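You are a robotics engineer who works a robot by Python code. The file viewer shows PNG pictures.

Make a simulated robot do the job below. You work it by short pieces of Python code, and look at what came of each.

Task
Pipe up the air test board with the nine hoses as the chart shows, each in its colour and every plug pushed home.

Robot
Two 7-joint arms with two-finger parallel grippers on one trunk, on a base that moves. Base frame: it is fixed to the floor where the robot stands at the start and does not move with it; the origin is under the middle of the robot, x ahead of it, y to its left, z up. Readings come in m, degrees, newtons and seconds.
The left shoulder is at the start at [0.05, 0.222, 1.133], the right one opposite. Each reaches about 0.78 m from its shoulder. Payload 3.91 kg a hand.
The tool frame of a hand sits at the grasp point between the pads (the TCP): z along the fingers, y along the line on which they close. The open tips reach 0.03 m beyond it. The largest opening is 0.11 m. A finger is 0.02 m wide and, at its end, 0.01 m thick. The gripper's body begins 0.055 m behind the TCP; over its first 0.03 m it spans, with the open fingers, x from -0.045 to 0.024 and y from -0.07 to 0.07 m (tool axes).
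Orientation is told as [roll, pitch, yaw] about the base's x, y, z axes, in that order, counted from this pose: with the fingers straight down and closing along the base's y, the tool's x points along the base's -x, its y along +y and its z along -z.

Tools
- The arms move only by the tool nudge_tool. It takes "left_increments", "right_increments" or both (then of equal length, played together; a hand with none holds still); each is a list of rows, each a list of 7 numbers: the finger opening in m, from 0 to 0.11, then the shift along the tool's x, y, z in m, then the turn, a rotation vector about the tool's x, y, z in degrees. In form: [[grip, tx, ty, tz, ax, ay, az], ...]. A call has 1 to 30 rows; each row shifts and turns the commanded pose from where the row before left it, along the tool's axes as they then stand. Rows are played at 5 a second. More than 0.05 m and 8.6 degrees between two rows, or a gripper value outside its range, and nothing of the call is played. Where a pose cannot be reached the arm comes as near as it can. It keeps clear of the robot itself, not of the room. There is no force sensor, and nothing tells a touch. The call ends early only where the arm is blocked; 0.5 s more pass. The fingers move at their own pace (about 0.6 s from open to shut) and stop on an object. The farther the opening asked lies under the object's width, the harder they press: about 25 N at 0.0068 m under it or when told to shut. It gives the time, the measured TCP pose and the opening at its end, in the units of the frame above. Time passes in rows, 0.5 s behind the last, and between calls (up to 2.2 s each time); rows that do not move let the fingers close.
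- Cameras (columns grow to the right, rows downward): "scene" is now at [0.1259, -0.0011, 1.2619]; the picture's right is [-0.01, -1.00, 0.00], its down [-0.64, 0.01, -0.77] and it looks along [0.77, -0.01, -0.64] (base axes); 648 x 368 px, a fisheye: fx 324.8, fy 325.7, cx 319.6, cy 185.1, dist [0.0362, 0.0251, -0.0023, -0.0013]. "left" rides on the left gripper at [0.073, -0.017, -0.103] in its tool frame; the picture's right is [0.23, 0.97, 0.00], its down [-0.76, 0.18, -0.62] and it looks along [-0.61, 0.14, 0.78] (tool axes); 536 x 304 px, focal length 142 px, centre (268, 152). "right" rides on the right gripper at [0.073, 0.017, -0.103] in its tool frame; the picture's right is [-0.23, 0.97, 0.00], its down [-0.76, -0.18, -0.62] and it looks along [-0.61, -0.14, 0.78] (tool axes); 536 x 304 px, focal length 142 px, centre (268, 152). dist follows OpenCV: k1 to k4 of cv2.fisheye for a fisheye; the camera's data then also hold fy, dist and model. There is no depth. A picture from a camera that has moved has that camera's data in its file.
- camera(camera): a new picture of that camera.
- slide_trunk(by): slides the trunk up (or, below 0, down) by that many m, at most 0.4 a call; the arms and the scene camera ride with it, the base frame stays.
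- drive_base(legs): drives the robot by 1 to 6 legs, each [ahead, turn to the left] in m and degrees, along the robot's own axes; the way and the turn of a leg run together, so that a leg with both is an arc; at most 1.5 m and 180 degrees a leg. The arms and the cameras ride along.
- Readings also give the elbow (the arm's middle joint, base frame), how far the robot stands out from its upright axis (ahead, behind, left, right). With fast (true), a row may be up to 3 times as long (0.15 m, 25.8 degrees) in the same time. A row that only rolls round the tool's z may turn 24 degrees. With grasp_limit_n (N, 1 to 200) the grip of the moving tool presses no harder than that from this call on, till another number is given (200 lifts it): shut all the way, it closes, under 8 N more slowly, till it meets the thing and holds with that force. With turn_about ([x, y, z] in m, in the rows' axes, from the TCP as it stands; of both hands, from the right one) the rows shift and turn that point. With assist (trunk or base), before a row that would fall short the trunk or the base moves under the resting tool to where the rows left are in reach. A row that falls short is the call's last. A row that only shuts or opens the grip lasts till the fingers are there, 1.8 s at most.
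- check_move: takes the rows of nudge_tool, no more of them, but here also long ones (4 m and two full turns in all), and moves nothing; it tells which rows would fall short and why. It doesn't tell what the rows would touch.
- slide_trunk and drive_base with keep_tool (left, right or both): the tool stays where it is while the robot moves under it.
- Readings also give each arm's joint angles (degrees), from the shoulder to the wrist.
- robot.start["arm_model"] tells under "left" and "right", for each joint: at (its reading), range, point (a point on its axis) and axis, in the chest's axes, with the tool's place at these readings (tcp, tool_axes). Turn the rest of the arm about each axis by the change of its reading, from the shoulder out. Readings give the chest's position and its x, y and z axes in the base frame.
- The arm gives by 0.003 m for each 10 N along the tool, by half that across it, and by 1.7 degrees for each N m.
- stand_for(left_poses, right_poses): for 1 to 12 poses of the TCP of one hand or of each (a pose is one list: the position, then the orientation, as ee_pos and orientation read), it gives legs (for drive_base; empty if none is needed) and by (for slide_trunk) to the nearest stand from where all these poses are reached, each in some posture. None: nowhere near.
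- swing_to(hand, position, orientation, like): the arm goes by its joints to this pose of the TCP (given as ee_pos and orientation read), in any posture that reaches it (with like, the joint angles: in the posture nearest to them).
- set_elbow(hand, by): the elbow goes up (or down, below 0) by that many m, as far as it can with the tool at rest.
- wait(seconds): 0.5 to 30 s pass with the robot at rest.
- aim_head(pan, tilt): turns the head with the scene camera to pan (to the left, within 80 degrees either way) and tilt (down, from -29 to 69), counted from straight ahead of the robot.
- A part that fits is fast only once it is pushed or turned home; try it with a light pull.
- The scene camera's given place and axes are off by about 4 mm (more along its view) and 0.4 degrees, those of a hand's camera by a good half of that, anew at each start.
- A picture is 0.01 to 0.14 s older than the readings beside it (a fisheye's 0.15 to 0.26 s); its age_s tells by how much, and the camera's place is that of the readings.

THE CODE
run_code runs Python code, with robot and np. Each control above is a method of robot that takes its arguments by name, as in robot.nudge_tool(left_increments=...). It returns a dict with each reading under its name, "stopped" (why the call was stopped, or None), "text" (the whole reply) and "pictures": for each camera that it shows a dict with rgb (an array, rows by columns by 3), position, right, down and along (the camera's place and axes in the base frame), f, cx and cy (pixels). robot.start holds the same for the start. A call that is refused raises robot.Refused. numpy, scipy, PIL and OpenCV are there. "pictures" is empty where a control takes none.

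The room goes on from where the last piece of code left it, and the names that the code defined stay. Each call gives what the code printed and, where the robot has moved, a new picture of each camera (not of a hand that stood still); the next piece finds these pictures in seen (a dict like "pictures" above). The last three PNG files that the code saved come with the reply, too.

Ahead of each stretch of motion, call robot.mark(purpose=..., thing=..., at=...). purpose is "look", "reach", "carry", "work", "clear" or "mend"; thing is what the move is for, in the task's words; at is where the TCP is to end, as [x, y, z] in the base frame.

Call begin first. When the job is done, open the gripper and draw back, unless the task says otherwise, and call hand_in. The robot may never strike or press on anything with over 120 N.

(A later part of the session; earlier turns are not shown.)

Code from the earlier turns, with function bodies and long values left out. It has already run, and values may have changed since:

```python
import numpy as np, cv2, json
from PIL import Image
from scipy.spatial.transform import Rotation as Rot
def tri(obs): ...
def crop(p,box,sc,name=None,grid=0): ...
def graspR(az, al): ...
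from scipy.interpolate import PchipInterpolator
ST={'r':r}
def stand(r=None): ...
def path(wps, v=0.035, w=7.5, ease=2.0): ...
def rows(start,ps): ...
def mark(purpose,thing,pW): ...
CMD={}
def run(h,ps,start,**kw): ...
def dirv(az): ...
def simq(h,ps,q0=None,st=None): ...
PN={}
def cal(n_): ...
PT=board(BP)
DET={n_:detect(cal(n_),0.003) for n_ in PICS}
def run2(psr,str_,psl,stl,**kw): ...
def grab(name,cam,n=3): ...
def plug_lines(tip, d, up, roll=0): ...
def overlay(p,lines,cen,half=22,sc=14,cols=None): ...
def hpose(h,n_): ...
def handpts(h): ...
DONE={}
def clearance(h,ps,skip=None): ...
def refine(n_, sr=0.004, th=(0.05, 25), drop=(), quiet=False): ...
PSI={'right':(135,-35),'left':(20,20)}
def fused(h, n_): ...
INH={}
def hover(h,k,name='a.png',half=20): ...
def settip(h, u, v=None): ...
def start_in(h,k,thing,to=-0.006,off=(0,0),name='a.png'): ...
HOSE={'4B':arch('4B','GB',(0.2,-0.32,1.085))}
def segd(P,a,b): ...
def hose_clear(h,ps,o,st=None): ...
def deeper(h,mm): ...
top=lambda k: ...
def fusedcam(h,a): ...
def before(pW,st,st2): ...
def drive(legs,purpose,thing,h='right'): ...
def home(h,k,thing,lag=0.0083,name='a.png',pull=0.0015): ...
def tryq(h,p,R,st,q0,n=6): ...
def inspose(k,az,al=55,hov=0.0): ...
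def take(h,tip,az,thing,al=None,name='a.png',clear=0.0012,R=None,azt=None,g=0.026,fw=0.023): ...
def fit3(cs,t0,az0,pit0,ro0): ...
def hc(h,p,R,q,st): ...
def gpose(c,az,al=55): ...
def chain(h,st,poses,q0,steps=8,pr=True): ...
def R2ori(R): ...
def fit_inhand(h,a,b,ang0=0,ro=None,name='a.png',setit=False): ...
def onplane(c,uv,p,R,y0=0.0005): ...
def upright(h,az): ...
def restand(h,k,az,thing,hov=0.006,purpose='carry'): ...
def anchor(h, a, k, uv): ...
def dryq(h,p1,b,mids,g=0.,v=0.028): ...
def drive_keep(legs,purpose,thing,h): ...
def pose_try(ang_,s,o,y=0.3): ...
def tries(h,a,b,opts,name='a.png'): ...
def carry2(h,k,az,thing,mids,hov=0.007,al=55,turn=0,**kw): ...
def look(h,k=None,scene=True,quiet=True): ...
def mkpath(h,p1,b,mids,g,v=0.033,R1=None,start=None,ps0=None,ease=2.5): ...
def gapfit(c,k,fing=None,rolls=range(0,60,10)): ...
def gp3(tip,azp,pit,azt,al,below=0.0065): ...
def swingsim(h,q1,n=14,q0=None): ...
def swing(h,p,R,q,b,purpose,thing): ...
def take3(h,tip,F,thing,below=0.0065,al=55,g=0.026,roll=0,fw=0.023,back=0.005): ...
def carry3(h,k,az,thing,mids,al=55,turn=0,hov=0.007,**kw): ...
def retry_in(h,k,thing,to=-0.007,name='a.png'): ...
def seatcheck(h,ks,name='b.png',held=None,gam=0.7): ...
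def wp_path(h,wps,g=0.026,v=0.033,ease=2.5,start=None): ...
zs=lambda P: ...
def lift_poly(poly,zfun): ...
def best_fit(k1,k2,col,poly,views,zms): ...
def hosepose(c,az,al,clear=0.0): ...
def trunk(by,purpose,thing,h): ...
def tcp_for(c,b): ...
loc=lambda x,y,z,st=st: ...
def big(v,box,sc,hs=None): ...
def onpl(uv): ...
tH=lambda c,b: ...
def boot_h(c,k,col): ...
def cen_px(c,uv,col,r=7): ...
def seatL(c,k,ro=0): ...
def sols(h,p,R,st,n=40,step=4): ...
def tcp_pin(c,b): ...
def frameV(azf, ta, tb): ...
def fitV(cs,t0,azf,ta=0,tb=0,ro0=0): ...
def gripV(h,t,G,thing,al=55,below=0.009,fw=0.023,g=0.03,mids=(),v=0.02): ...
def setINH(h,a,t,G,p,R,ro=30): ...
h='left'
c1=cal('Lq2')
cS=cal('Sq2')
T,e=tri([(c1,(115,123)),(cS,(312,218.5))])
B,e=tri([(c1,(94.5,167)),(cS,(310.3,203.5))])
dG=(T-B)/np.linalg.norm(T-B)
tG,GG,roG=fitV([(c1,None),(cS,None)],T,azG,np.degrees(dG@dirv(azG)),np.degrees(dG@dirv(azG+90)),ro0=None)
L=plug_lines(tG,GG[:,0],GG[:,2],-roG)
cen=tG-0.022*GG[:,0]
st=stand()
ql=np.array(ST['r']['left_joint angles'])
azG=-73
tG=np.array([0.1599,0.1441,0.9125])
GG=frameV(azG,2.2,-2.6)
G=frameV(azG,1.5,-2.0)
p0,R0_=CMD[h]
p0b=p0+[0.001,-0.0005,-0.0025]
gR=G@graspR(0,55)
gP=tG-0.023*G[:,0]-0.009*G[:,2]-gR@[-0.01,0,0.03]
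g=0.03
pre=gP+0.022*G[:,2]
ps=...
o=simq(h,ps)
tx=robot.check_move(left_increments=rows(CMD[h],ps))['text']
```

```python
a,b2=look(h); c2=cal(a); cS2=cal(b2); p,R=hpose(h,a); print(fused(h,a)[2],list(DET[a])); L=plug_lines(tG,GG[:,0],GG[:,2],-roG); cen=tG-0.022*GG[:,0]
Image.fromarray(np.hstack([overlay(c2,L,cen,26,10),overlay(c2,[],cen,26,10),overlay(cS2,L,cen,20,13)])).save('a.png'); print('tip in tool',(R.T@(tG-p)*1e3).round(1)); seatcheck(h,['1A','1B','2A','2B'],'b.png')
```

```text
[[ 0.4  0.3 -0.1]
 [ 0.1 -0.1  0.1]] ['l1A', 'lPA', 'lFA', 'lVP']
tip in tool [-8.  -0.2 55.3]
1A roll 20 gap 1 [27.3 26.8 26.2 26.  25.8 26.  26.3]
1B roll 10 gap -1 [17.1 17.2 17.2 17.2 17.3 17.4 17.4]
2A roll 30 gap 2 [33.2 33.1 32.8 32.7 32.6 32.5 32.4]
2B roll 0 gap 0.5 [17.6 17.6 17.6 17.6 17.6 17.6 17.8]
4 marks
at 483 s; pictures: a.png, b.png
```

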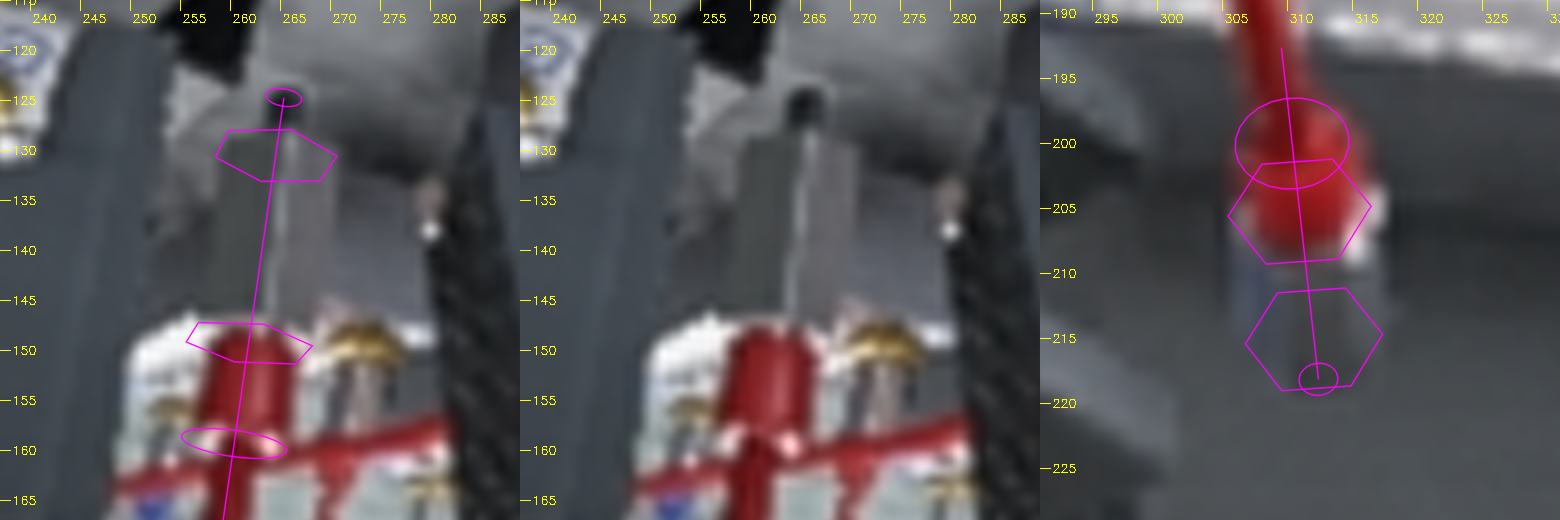

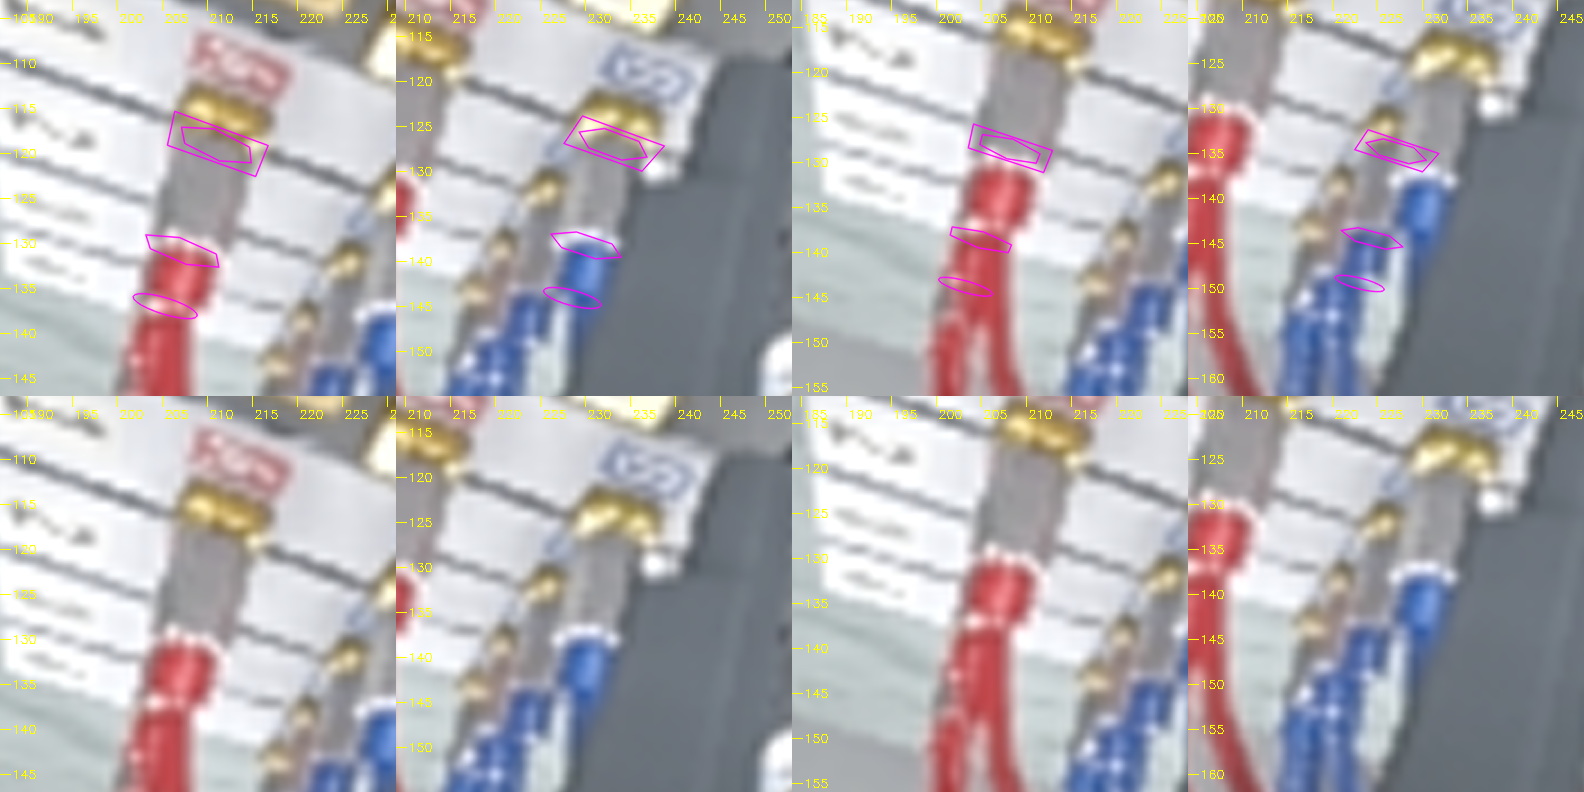

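```python
CMD[h]=(p,R); tG=tG+0.0004*dirv(azG); gP=tG-0.023*G[:,0]-0.009*G[:,2]-gR@[-0.01,0,0.03]
ps=path([(p,R,g),(gP,gR,g)],v=0.01,ease=1.5); ps+=[ps[-1],(gP,gR,0.02),(gP,gR,0.0)]
mark('reach','red hose plug',gP); run(h,ps,CMD[h])
a,b2=look(h); p,R=hpose(h,a); print(fused(h,a)[2],list(DET[a])); cS2=cal(b2)
hp=setINH(h,a,tG,GG,p,R); I=INH[h]; L=plug_lines(I['tip'],I['d'],I['up'],-I['roll']); LW=plug_lines(p+R@I['tip'],R@I['d'],R@I['up'],-I['roll'])
Image.fromarray(np.hstack([overlay(hp,L,I['tip']-0.022*I['d'],26,10),overlay(hp,[],I['tip']-0.022*I['d'],26,10),overlay(cS2,LW,cen,20,13)])).save('a.png')
```

```text
>> left joints allow a turn about the tool's z of: [190.0, -170.0]
rows 7 err mm [-1.   1.4  0.7] deg [-0.05  0.08  0.  ]
left p [0.1552 0.1622 0.9546] z [ 0.146 -0.578 -0.803] x [-0.256  0.762 -0.595] w 0.0129 q [88.1, 57.3, -110.3, 128.7, 74.7, -37.1, 3.9] elb [0.043 0.534 1.192] t 485.3
[[ 0.4 -1.6 -0.1]
 [ 0.9 -1.4 -0.2]] ['l1A', 'lPA', 'lFA', 'hVP', 'lVP']
best slide 0.5 0.5 30 tip [11.   0.3 44.1] [0.565 0.    0.825] px [269.5 114.2]
at 485 s; pictures: scene, left, a.png
```

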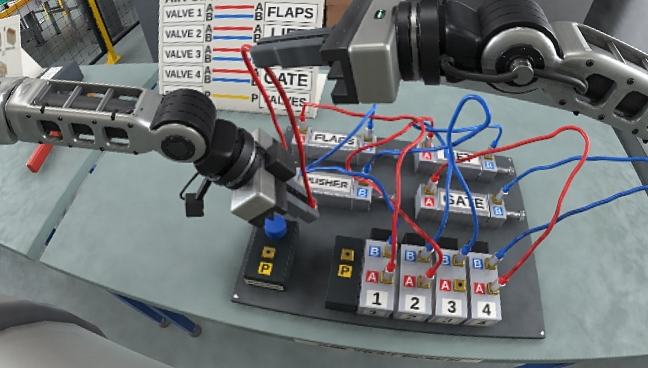

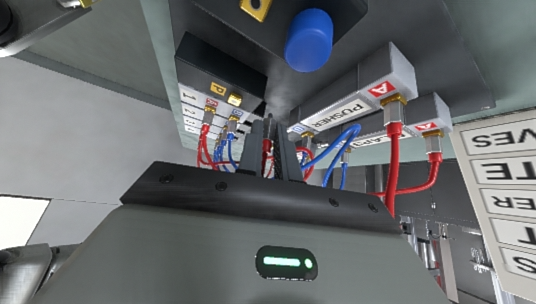

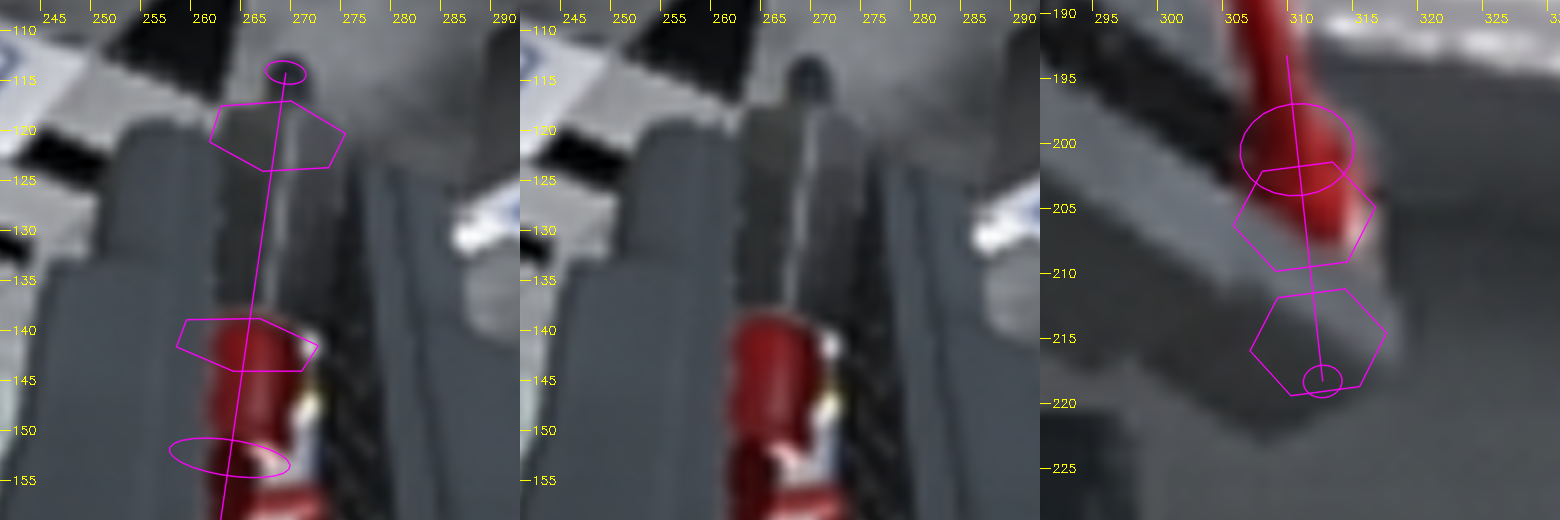

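```python
settip(h,269.8,114.0); CMD[h]=(p,R); PSI[h]=(107,55); R1=upright(h,-13); PSI[h]=(107,-35)
pL1=PT['h3A']+[0,0,0.007]-R1@INH[h]['tip']; pL0,RL0=CMD['left']; pR0,RR0=CMD['right']
WL=[(pL0,RL0,0.),(pL0+[-0.008,-0.02,0.05],graspR(112,-30),0.),(np.array([0.112,0.05,1.048]),graspR(135,-22),0.),(np.array([0.088,-0.05,1.03]),graspR(160,-30),0.),(pL1+[-0.001,0.003,0.04],R1,0.),(pL1,R1,0.)]
psl=path(WL,v=0.022,ease=3); n=len(psl)
tipL=np.array([p_+R_@INH[h]['tip'] for p_,R_,g in psl]); bootL=np.array([p_+R_@(INH[h]['tip']-0.044*INH[h]['d']) for p_,R_,g in psl])
WR=[(pR0,RR0,0.),(tcp_pin((0.20,0.13,1.155),(86,66)),graspR(86,66),0.),(tcp_pin((0.222,0.05,1.11),(90,46)),graspR(90,46),0.),(tcp_pin((0.21,0.005,1.065),(93,32)),graspR(93,32),0.),(tcp_pin((0.198,0.003,1.04),(94,28)),graspR(94,28),0.)]
best=None
for v in np.arange(0.008,0.03,0.0005):
    psr=path(WR,v=v,w=8*v/0.022,ease=3)
    if len(psr)<=n: break
psr+=[psr[-1]]*(n-len(psr))
pins=np.array([p_+R_@[-0.005,0,0.027] for p_,R_,g in psr]); PLp,PRp=handpts('left'),handpts('right')
print(n,'G leg',np.linalg.norm(pins-bootL,axis=1).round(3).tolist()); print('F leg',np.linalg.norm(pins-top('PA'),axis=1).round(3).tolist())
print('hands',[int(1e3*np.linalg.norm((PLp@a_[1].T+a_[0])[:,None]-(PRp@b_[1].T+b_[0])[None],axis=2).min()) for a_,b_ in zip(psl,psr)])
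Pall=np.vstack(list(HOSE.values())); print('plug to hoses',[int(1e3*segd(Pall,t_,b_).min()) for t_,b_ in zip(tipL,bootL)])
for hh,ps in(('left',psl),('right',psr)):
    o=simq(hh,ps); print(hh,[x[0].round(0).astype(int).tolist() for x in o[::5]+[o[-1]]],max(e for _,e in o)); hose_clear(hh,ps,o); print(clearance(hh,ps).min(1))
print(robot.check_move(left_increments=rows(CMD['left'],psl),right_increments=rows(CMD['right'],psr))['text'])
```

```text
21 G leg [0.209, 0.199, 0.182, 0.165, 0.153, 0.145, 0.141, 0.139, 0.14, 0.144, 0.149, 0.154, 0.158, 0.162, 0.165, 0.168, 0.169, 0.171, 0.172, 0.173, 0.173]
F leg [0.269, 0.267, 0.265, 0.264, 0.262, 0.261, 0.261, 0.26, 0.258, 0.256, 0.255, 0.254, 0.254, 0.256, 0.258, 0.26, 0.26, 0.256, 0.252, 0.25, 0.25]
hands [44, 41, 30, 23, 15, 9, 12, 6, 19, 26, 36, 44, 50, 54, 61, 71, 77, 80, 80, 78, 78]
plug to hoses [42, 42, 43, 44, 48, 54, 56, 47, 42, 41, 46, 40, 37, 42, 45, 46, 46, 43, 42, 42, 41]
left [[87, 57, -108, 129, 74, -39, 4], [94, 41, -95, 134, 74, -65, 39], [97, 11, -92, 126, 72, -82, 83], [92, -14, -99, 110, 58, -93, 113], [75, -16, -105, 102, 41, -96, 111], [75, -16, -105, 102, 41, -96, 111]] 0.00018953379118848737
to hoses: hand [22, 21, 43, 55, 50, 49, 48, 38, 27, 29, 30] arm [169, 191, 217, 225, 226, 223, 218, 201, 170, 136, 120]
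[19 83]
right [[90, 34, -87, 119, -89, 17, 1], [89, 39, -81, 113, -64, 34, -25], [95, 42, -85, 106, -57, 51, -35], [98, 44, -89, 106, -62, 64, -37], [96, 44, -91, 110, -70, 67, -33], [96, 44, -91, 110, -70, 67, -33]] 0.00010203376356523965
to hoses: hand [116, 108, 102, 99, 90, 75, 59, 43, 28, 11, 6] arm [91, 91, 95, 105, 116, 123, 127, 129, 129, 118, 114]
[155 176]
every row is in reach
at 485 s; pictures: scene
```

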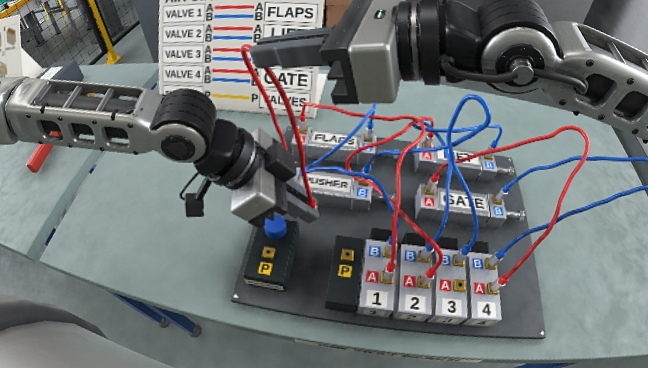

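```python
WL=[(pL0,RL0,0.),(pL0+[-0.012,-0.028,0.04],graspR(110,-32),0.),(np.array([0.112,0.05,1.04]),graspR(133,-24),0.),(np.array([0.088,-0.05,1.025]),graspR(160,-30),0.),(pL1+[-0.001,0.003,0.04],R1,0.),(pL1,R1,0.)]
psl=path(WL,v=0.02,ease=4); n=len(psl)
tipL=np.array([p_+R_@INH[h]['tip'] for p_,R_,g in psl]); bootL=np.array([p_+R_@(INH[h]['tip']-0.044*INH[h]['d']) for p_,R_,g in psl])
WR=[(pR0,RR0,0.),(tcp_pin((0.21,0.125,1.148),(86,68)),graspR(86,68),0.),(tcp_pin((0.232,0.04,1.10),(90,48)),graspR(90,48),0.),(tcp_pin((0.225,0.003,1.06),(93,34)),graspR(93,34),0.),(tcp_pin((0.21,0.0,1.04),(94,28)),graspR(94,28),0.)]
psr=path(WR,v=0.019,w=6,ease=2.5); print(len(psr),n); psr+=[psr[-1]]*(n-len(psr))
pins=np.array([p_+R_@[-0.005,0,0.027] for p_,R_,g in psr])
print(n,'G leg',np.linalg.norm(pins-bootL,axis=1).round(3).tolist()); print('F leg',np.linalg.norm(pins-top('PA'),axis=1).round(3).tolist())
print('hands',[int(1e3*np.linalg.norm((PLp@a_[1].T+a_[0])[:,None]-(PRp@b_[1].T+b_[0])[None],axis=2).min()) for a_,b_ in zip(psl,psr)])
print('plug to hoses',[int(1e3*segd(Pall,t_,b_).min()) for t_,b_ in zip(tipL,bootL)])
for hh,ps in(('left',psl),('right',psr)):
    o=simq(hh,ps); print(hh,[x[0].round(0).astype(int).tolist() for x in o[::5]+[o[-1]]],max(e for _,e in o)); hose_clear(hh,ps,o); print(clearance(hh,ps).min(1))
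print(robot.check_move(left_increments=rows(CMD['left'],psl),right_increments=rows(CMD['right'],psr))['text'])
```

```text
16 23
23 G leg [0.21, 0.203, 0.191, 0.177, 0.164, 0.153, 0.143, 0.136, 0.131, 0.13, 0.128, 0.125, 0.122, 0.118, 0.119, 0.127, 0.137, 0.147, 0.157, 0.166, 0.173, 0.177, 0.178]
F leg [0.268, 0.265, 0.261, 0.257, 0.255, 0.253, 0.252, 0.251, 0.25, 0.251, 0.252, 0.254, 0.255, 0.251, 0.249, 0.249, 0.249, 0.249, 0.249, 0.249, 0.249, 0.249, 0.249]
hands [46, 49, 49, 46, 38, 36, 35, 34, 37, 40, 48, 58, 56, 46, 40, 41, 52, 62, 73, 80, 86, 88, 88]
plug to hoses [42, 42, 43, 44, 45, 47, 51, 45, 38, 34, 34, 39, 34, 31, 36, 42, 44, 48, 43, 42, 42, 42, 41]
left [[87, 57, -108, 129, 74, -39, 4], [90, 45, -97, 135, 70, -59, 31], [95, 16, -92, 129, 70, -80, 75], [93, -10, -96, 113, 61, -92, 109], [78, -17, -105, 103, 44, -95, 113], [74, -16, -104, 102, 40, -96, 110]] 0.00010270244818659033
to hoses: hand [23, 18, 30, 47, 44, 41, 47, 38, 30, 28, 29, 30] arm [168, 180, 199, 216, 218, 217, 214, 206, 186, 156, 130, 118]
[19 83]
right [[90, 34, -87, 119, -88, 17, 0], [86, 41, -80, 110, -59, 37, -34], [94, 44, -87, 103, -57, 57, -41], [96, 43, -93, 107, -69, 67, -36], [95, 43, -90, 107, -70, 68, -35], [94, 43, -90, 107, -71, 69, -35]] 8.436190719153167e-05
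to hoses: hand [115, 100, 89, 79, 60, 39, 21, 6, 4, 4, 4, 4] arm [91, 87, 91, 102, 110, 116, 119, 111, 110, 110, 110, 110]
[155 176]
every row is in reach
at 485 s; pictures: scene
```

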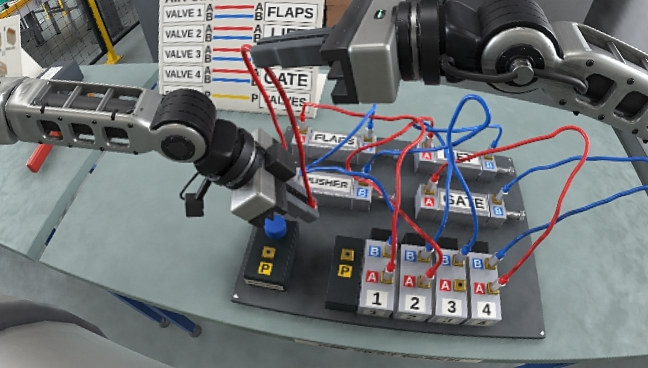

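```python
bx=np.array([[x,y,z] for x in(-0.07,) for y in(-0.035,0,0.035) for z in(-0.08,-0.115,-0.15)]); A_=np.vstack([PLp,bx]); B_=np.vstack([PRp,bx])
dm=min(np.linalg.norm((A_@a_[1].T+a_[0])[:,None]-(B_@b_[1].T+b_[0])[None],axis=2).min() for a_,b_ in zip(psl,psr)); print(dm)
if dm>0.025:
    mark('carry','red hose plug to valve 3 A',pL1); run2(psr,CMD['right'],psl,CMD['left']); PSI['right']=(94,28); PSI['left']=(167,-35)
    e=hover(h,'3A')
```

```text
0.015669719684043355
at 485 s; pictures: none, as the robot has not moved
```

```python
def gaps(psl,psr): return [int(1e3*np.linalg.norm((A_@a_[1].T+a_[0])[:,None]-(B_@b_[1].T+b_[0])[None],axis=2).min()) for a_,b_ in zip(psl,psr)]
print(gaps(psl,psr))
WR=[(pR0,RR0,0.),(tcp_pin((0.222,0.135,1.148),(88,68)),graspR(88,68),0.),(tcp_pin((0.25,0.045,1.10),(95,48)),graspR(95,48),0.),(tcp_pin((0.238,0.003,1.06),(98,34)),graspR(98,34),0.),(tcp_pin((0.212,0.0,1.04),(98,28)),graspR(98,28),0.)]
psr=path(WR,v=0.02,w=6,ease=1.5)
psl2=[(pL0,RL0,0.)]*2+psl; k=13; tail=path([psr[k],psr[-1]],v=0.003,w=6,ease=1); psr2=psr[:k+1]+[psr[k]]*0
print(len(psr),len(psl2))
psr+=[psr[-1]]*(len(psl2)-len(psr)); pins=np.array([p_+R_@[-0.005,0,0.027] for p_,R_,g in psr]); bootL=np.array([p_+R_@(INH[h]['tip']-0.044*INH[h]['d']) for p_,R_,g in psl2])
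print(gaps(psl2,psr)); print('G leg',np.linalg.norm(pins-bootL,axis=1).round(3).tolist()); print('F leg',np.linalg.norm(pins-top('PA'),axis=1).round(3).tolist()); o=simq('right',psr); hose_clear('right',psr,o)
```

```text
[39, 33, 30, 22, 16, 23, 27, 34, 37, 40, 44, 40, 35, 19, 15, 26, 30, 38, 49, 58, 64, 68, 69]
15 25
[41, 45, 51, 54, 54, 54, 50, 53, 59, 67, 75, 65, 46, 26, 20, 18, 16, 26, 36, 43, 54, 64, 69, 73, 74]
G leg [0.212, 0.209, 0.204, 0.196, 0.185, 0.172, 0.161, 0.152, 0.145, 0.139, 0.133, 0.128, 0.118, 0.103, 0.102, 0.109, 0.118, 0.129, 0.139, 0.149, 0.159, 0.168, 0.174, 0.178, 0.18]
F leg [0.267, 0.261, 0.255, 0.25, 0.247, 0.245, 0.244, 0.243, 0.244, 0.246, 0.249, 0.253, 0.25, 0.248, 0.248, 0.248, 0.248, 0.248, 0.248, 0.248, 0.248, 0.248, 0.248, 0.248, 0.248]
to hoses: hand [113, 100, 90, 77, 55, 31, 13, 6, 6, 6, 6, 6, 6] arm [90, 80, 84, 95, 105, 112, 112, 107, 107, 107, 107, 107, 107]
at 485 s; pictures: none, as the robot has not moved
```

```python
import inspect
v=robot.camera(camera='scene')['pictures']['scene']
Image.fromarray(cv2.resize(v['rgb'],None,fx=2.5,fy=2.5,interpolation=cv2.INTER_CUBIC)).save('a.png')
l=robot.camera(camera='left')['pictures']['left']; r=robot.camera(camera='right')['pictures']['right']
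Image.fromarray(np.hstack([cv2.resize(x['rgb'],None,fx=1.7,fy=1.7,interpolation=cv2.INTER_CUBIC) for x in (l,r)])).save('b.png')
print(A_.shape,B_.shape)
print(A_.round(3)[:40]); 
```

```text
(126, 3) (126, 3)
[[-0.01  -0.022  0.03 ]
 [-0.01  -0.022  0.   ]
 [-0.01  -0.022 -0.03 ]
 [-0.01   0.022  0.03 ]
 [-0.01   0.022  0.   ]
 [-0.01   0.022 -0.03 ]
 [ 0.01  -0.022  0.03 ]
 [ 0.01  -0.022  0.   ]
 [ 0.01  -0.022 -0.03 ]
 [ 0.01   0.022  0.03 ]
 [ 0.01   0.022  0.   ]
 [ 0.01   0.022 -0.03 ]
 [-0.045 -0.075 -0.055]
 [-0.045 -0.075 -0.09 ]
 [-0.045 -0.075 -0.125]
 [-0.045 -0.05  -0.055]
 [-0.045 -0.05  -0.09 ]
 [-0.045 -0.05  -0.125]
 [-0.045 -0.025 -0.055]
 [-0.045 -0.025 -0.09 ]
 [-0.045 -0.025 -0.125]
 [-0.045  0.    -0.055]
 [-0.045  0.    -0.09 ]
 [-0.045  0.    -0.125]
 [-0.045  0.025 -0.055]
 [-0.045  0.025 -0.09 ]
 [-0.045  0.025 -0.125]
 [-0.045  0.05  -0.055]
 [-0.045  0.05  -0.09 ]
 [-0.045  0.05  -0.125]
 [-0.045  0.075 -0.055]
 [-0.045  0.075 -0.09 ]
 [-0.045  0.075 -0.125]
 [-0.01  -0.075 -0.055]
 [-0.01  -0.075 -0.09 ]
 [-0.01  -0.075 -0.125]
 [-0.01  -0.05  -0.055]
 [-0.01  -0.05  -0.09 ]
 [-0.01  -0.05  -0.125]
 [-0.01  -0.025 -0.055]]
at 485 s; pictures: a.png, b.png
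```

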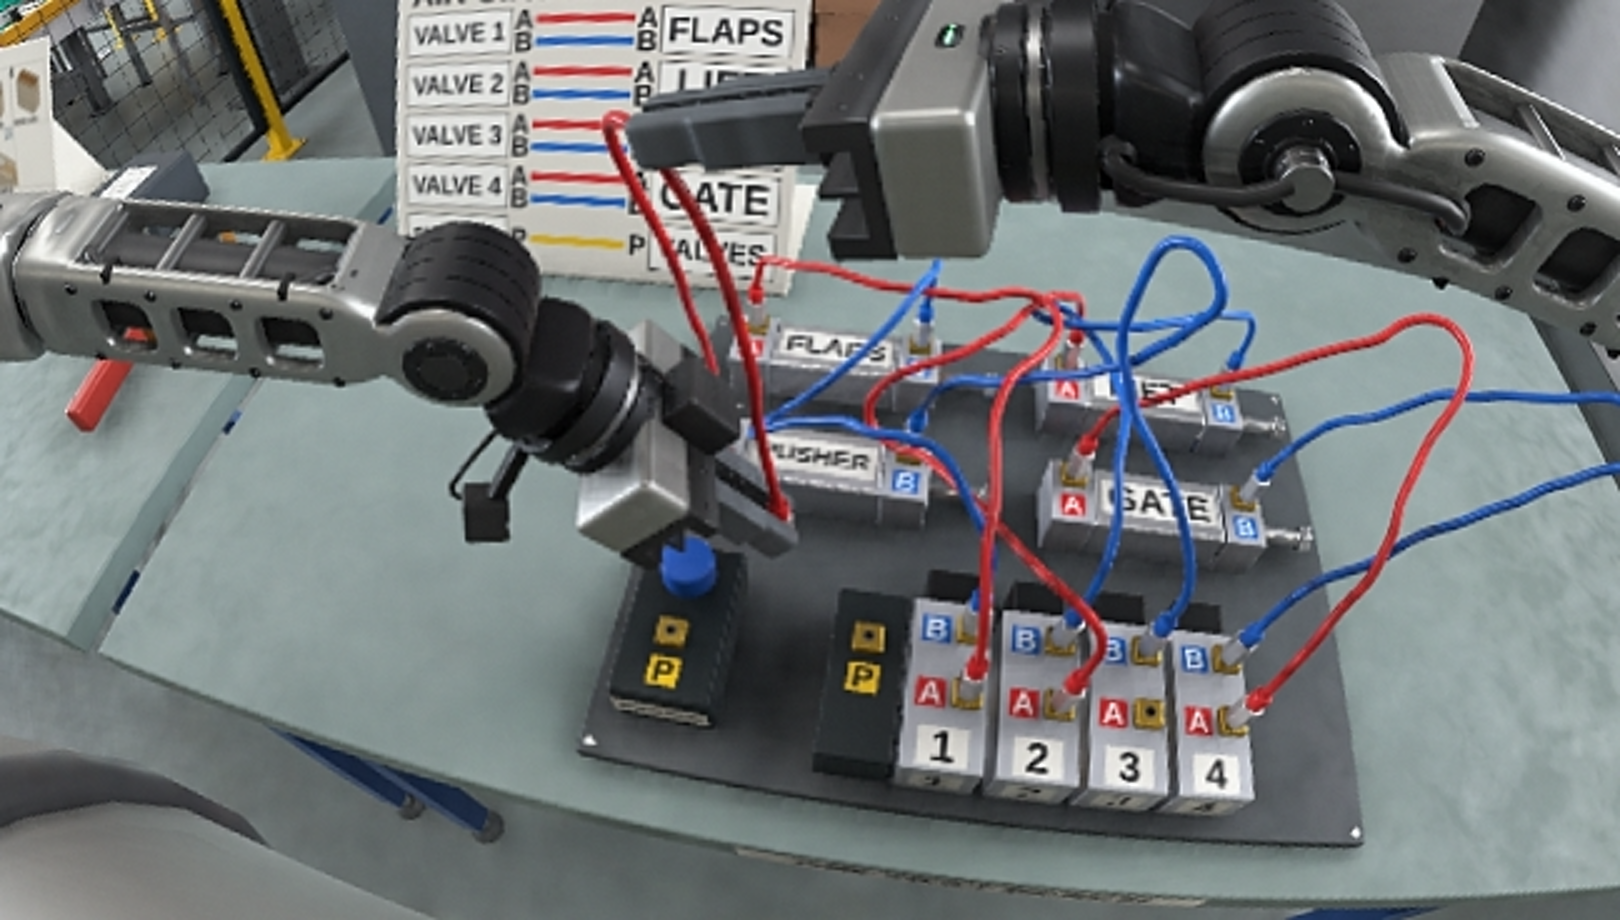

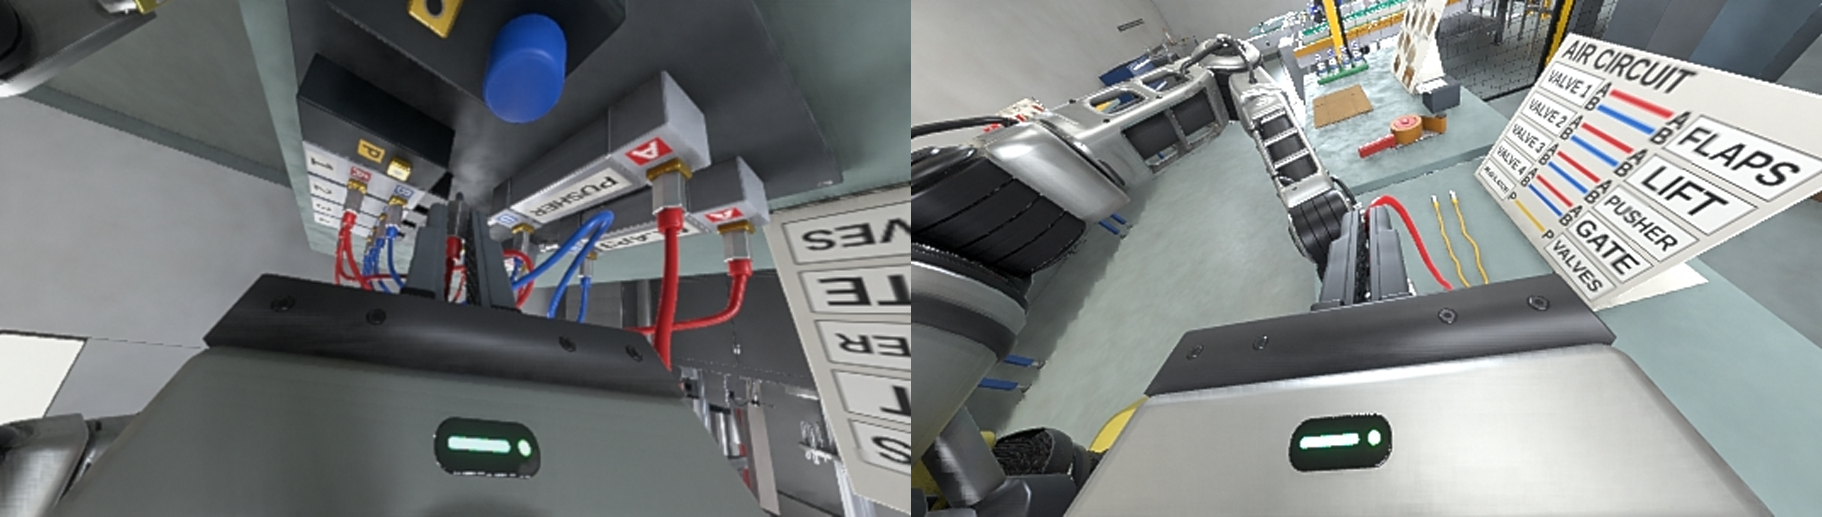

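```python
def pinw(c,b): return (tcp_pin(c,b),graspR(*b),0.)
WR2=[(CMD['right'][0],CMD['right'][1],0.),pinw((0.222,0.135,1.148),(88,68)),pinw((0.258,0.06,1.105),(95,48)),pinw((0.258,0.02,1.07),(98,36)),pinw((0.24,0.003,1.05),(98,30)),pinw((0.216,0.0,1.04),(98,28))]
def resample(wps,ts,n):
    fp=PchipInterpolator(ts,np.array([x[0] for x in wps])); qs=[Rot.from_matrix(x[1]).as_quat() for x in wps]
    for i in range(1,len(qs)):
        if qs[i]@qs[i-1]<0: qs[i]=-qs[i]
    fq=PchipInterpolator(ts,np.array(qs)); fg=PchipInterpolator(ts,[x[2] for x in wps])
    return [(fp(min(i,ts[-1])),Rot.from_quat(fq(min(i,ts[-1]))).as_matrix(),float(fg(min(i,ts[-1])))) for i in range(1,n+1)]
psr2=resample(WR2,[0,4.5,10,15,19.5,24],25)
print(gaps(psl2,psr2))
I=INH['left']
for a_,b_ in zip(psl2,psr2):
    pin=b_[0]+b_[1]@[-0.005,0,0.027]; top_=a_[0]+a_[1]@(I['tip']-0.05*I['d'])
    print(np.round(pin,3),'leg',round(np.linalg.norm(pin-top_),3),'PA',round(np.linalg.norm(pin-PT['hPA']-[0,0,0.042]),3))
pin=CMD['right'][0]+CMD['right'][1]@[-0.005,0,0.027]; top_=CMD['left'][0]+CMD['left'][1]@(I['tip']-0.05*I['d']); print('now',np.linalg.norm(pin-top_),np.linalg.norm(pin-PT['hPA']-[0,0,0.042]))
o=simq('right',psr2); print(max(e for _,e in o)); hose_clear('right',psr2,o); print(clearance('right',psr2).min(1))
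o=simq('left',psl2); print(max(e for _,e in o)); hose_clear('left',psl2,o); print(clearance('left',psl2).min(1))
print(robot.check_move(right_increments=rows(CMD['right'],psr2),left_increments=rows(CMD['left'],psl2))['text'])
```

```text
[42, 49, 55, 59, 55, 55, 52, 56, 59, 58, 61, 64, 58, 54, 54, 56, 59, 64, 67, 69, 74, 78, 78, 76, 77]
[0.184 0.178 1.162] leg 0.203 PA 0.257
[0.196 0.166 1.159] leg 0.201 PA 0.252
[0.208 0.154 1.155] leg 0.197 PA 0.247
[0.218 0.141 1.15 ] leg 0.189 PA 0.244
[0.226 0.128 1.145] leg 0.18 PA 0.241
[0.235 0.114 1.138] leg 0.168 PA 0.238
[0.244 0.099 1.13 ] leg 0.158 PA 0.236
[0.251 0.085 1.122] leg 0.152 PA 0.235
[0.256 0.071 1.113] leg 0.147 PA 0.234
[0.258 0.06  1.105] leg 0.143 PA 0.235
[0.258 0.05  1.098] leg 0.141 PA 0.235
[0.258 0.041 1.09 ] leg 0.142 PA 0.236
[0.258 0.033 1.083] leg 0.144 PA 0.237
[0.258 0.026 1.076] leg 0.148 PA 0.238
[0.258 0.02  1.07 ] leg 0.153 PA 0.239
[0.257 0.015 1.065] leg 0.158 PA 0.239
[0.253 0.01  1.06 ] leg 0.161 PA 0.241
[0.248 0.006 1.055] leg 0.164 PA 0.242
[0.242 0.004 1.052] leg 0.167 PA 0.243
[0.238 0.002 1.049] leg 0.171 PA 0.243
[0.233 0.001 1.046] leg 0.175 PA 0.243
[0.227 0.001 1.043] leg 0.178 PA 0.243
[0.222 0.    1.041] leg 0.178 PA 0.244
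[ 0.216 -0.     1.04 ] leg 0.177 PA 0.245
[ 0.216 -0.     1.04 ] leg 0.179 PA 0.245
now 0.20670403984319816 0.26341938816993377
0.00017957627947330176
to hoses: hand [108, 97, 90, 80, 64, 49, 36, 26, 18, 13, 9, 6, 5] arm [91, 82, 86, 95, 105, 112, 115, 116, 114, 110, 107, 106, 106]
[155 176]
0.00010249301401159335
to hoses: hand [23, 23, 18, 30, 47, 44, 41, 47, 38, 30, 28, 29, 30] arm [166, 168, 180, 199, 216, 218, 217, 214, 206, 186, 156, 130, 118]
[19 83]
every row is in reach
at 485 s; pictures: scene
```

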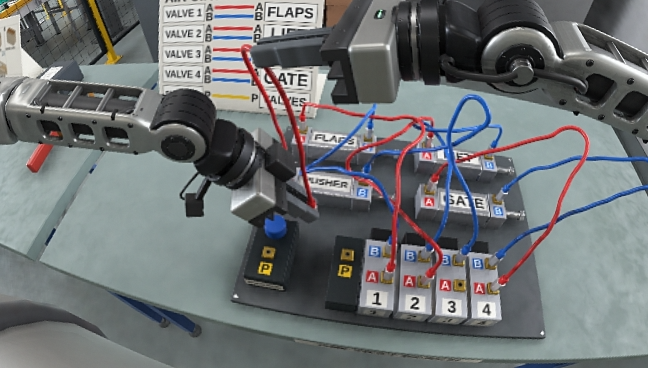

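```python
h='left'
mark('carry','red hose plug to valve 3 A',pL1)
run2(psr2,CMD['right'],psl2,CMD['left']); PSI['right']=(98,28); PSI['left']=(167,-35)
deeper(h,0.5)
e=hover(h,'3A')
```

```text
every row is in reach
>> left joints allow a turn about the tool's z of: [290.0, -100.0]
>> right joints allow a turn about the tool's z of: [250.0, -130.0]
err mm [1.1 1.  3.1] deg [ 0.01 -0.09  0.1 ]
right p [ 0.2182 -0.0072  1.0693] z [-0.065  0.465 -0.883] x [-0.125  0.874  0.469] w 0.0048 q [91.5, 41.1, -86.7, 103.3, -70.3, 72.0, -40.2] elb [ 0.074 -0.334  1.213] t 490.8
err mm [ 1.2  1.4 -0.8] deg [-0.06  0.09 -0.21]
left p [ 0.0852 -0.0832  0.929 ] z [ 0.548 -0.13  -0.826] x [-0.804  0.188 -0.564] w 0.0129 q [84.5, -18.7, -110.7, 102.5, 49.1, -87.7, 118.2] elb [0.129 0.177 1.173] t 490.8
marks ['l1A', 'l2A', 'h3A', 'l3A', 'l3B', 'l4A', 'l4B', 'hVP', 'lVP']
tip-hole mm [2.7 1.4 5.7] axis [-0.002 -0.003 -1.   ] hole px resid [0.12 0.09]
at 491 s; pictures: scene, right, left, a.png
```

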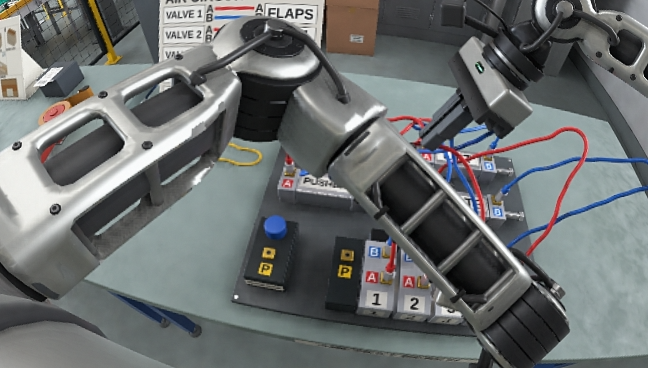

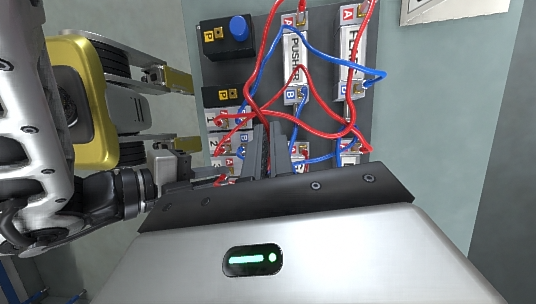

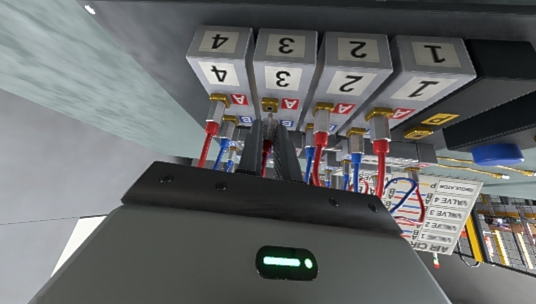

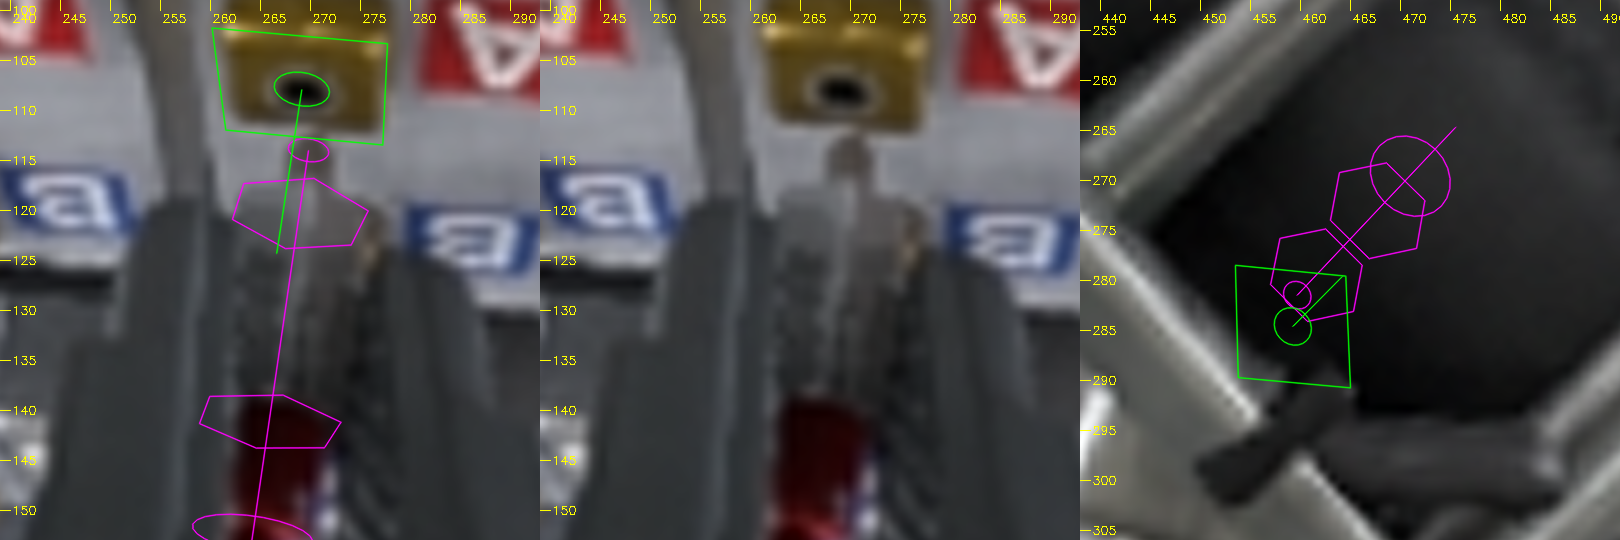

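```python
start_in(h,'3A','red hose',to=-0.006)
```

```text
correct [2.7 1.4 5.7]
>> left joints allow a turn about the tool's z of: [290.0, -100.0]
rows 6 err mm [-1.8 -0.5  3.6] deg [ 0.08 -0.52  0.18]
left p [ 0.0818 -0.0848  0.9206] z [ 0.556 -0.13  -0.821] x [-0.8    0.187 -0.571] w 0.0129 q [80.9, -18.6, -110.4, 101.8, 45.9, -89.9, 117.1] elb [0.123 0.178 1.157] t 492.2
tip-hole [-0.1 -0.1 -2.1] lag [-0.5 -0.1  3.8]
at 492 s; pictures: scene, left, a.png
```

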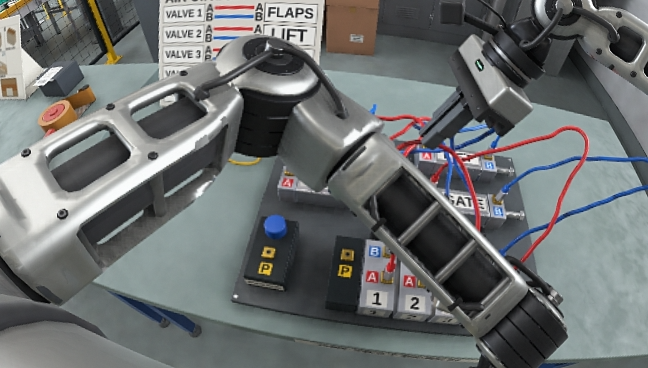

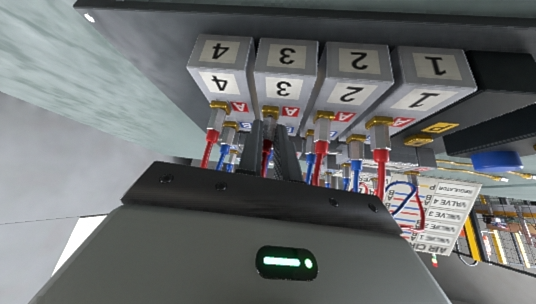

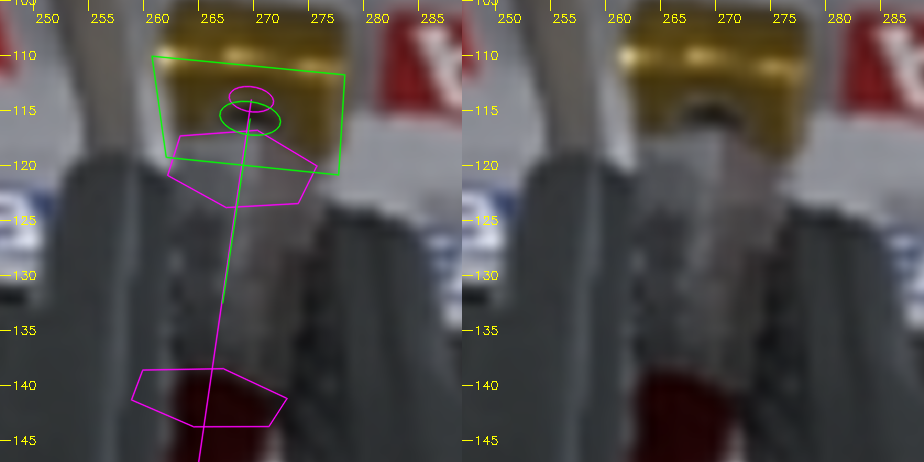

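```python
home(h,'3A','red hose',lag=0.0085)
```

```text
>> left joints allow a turn about the tool's z of: [290.0, -100.0]
rows 9 err mm [-0.8  0.2 -0.2] deg [0.08 0.2  0.06]
left p [ 0.0829 -0.084   0.9163] z [ 0.545 -0.131 -0.828] x [-0.806  0.188 -0.561] w 0.0129 q [80.3, -18.3, -110.6, 101.4, 45.7, -89.3, 116.6] elb [0.122 0.179 1.152] t 494.3
tip-hole [ 0.4 -0.2 -8.3] lag [ 0.5 -0.3 -1.8]
at 494 s; pictures: scene, left, a.png
```

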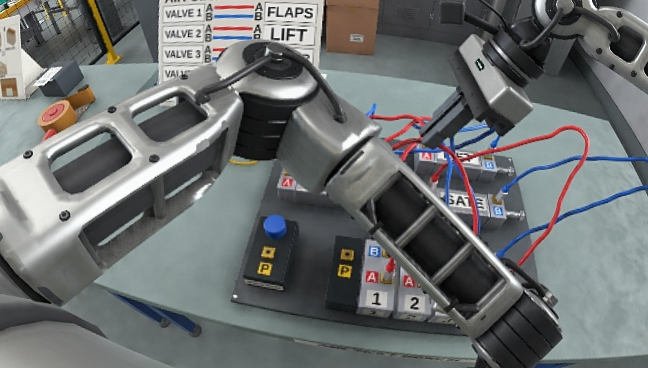

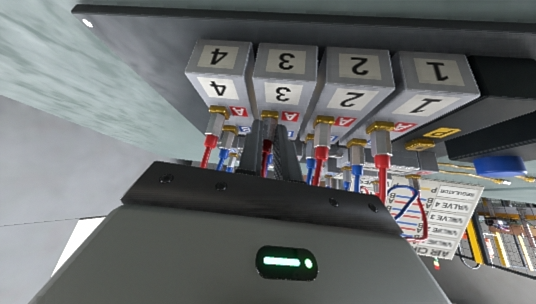

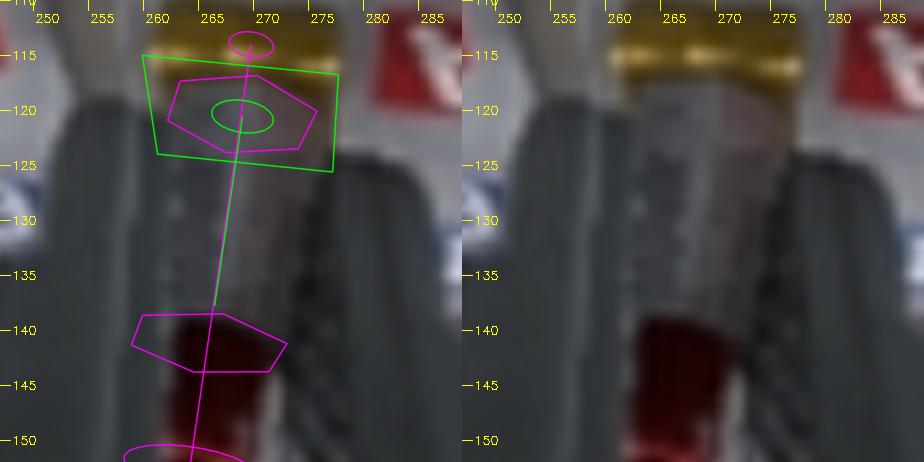

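```python
p,R=CMD[h]; e=p-0.035*R[:,2]+[0,0,0.03]; mark('clear','red hose plug in valve 3 A',e)
p1=p-[0,0,0.0017]
ps=[(p1,R,0.026)]+[(p1+(e-p1)*t,R,0.026) for t in(0.12,0.4,0.75,1.0)]; DONE['3A']=True
run(h,ps,(p,R))
a,b=look(h,None); CMD[h]=fused(h,a)[:2]
seatcheck(h,'3A') if False else None
v=seen['left'] if False else None
```

```text
>> left joints allow a turn about the tool's z of: [290.0, -70.0]
rows 5 err mm [-1.3 -1.1  0.6] deg [0.08 0.2  0.06]
left p [ 0.0631 -0.0807  0.9761] z [ 0.545 -0.131 -0.828] x [-0.806  0.188 -0.561] w 0.0265 q [84.3, -18.5, -101.5, 108.0, 51.4, -97.9, 116.5] elb [0.125 0.175 1.178] t 495.6
at 496 s; pictures: scene, left
```

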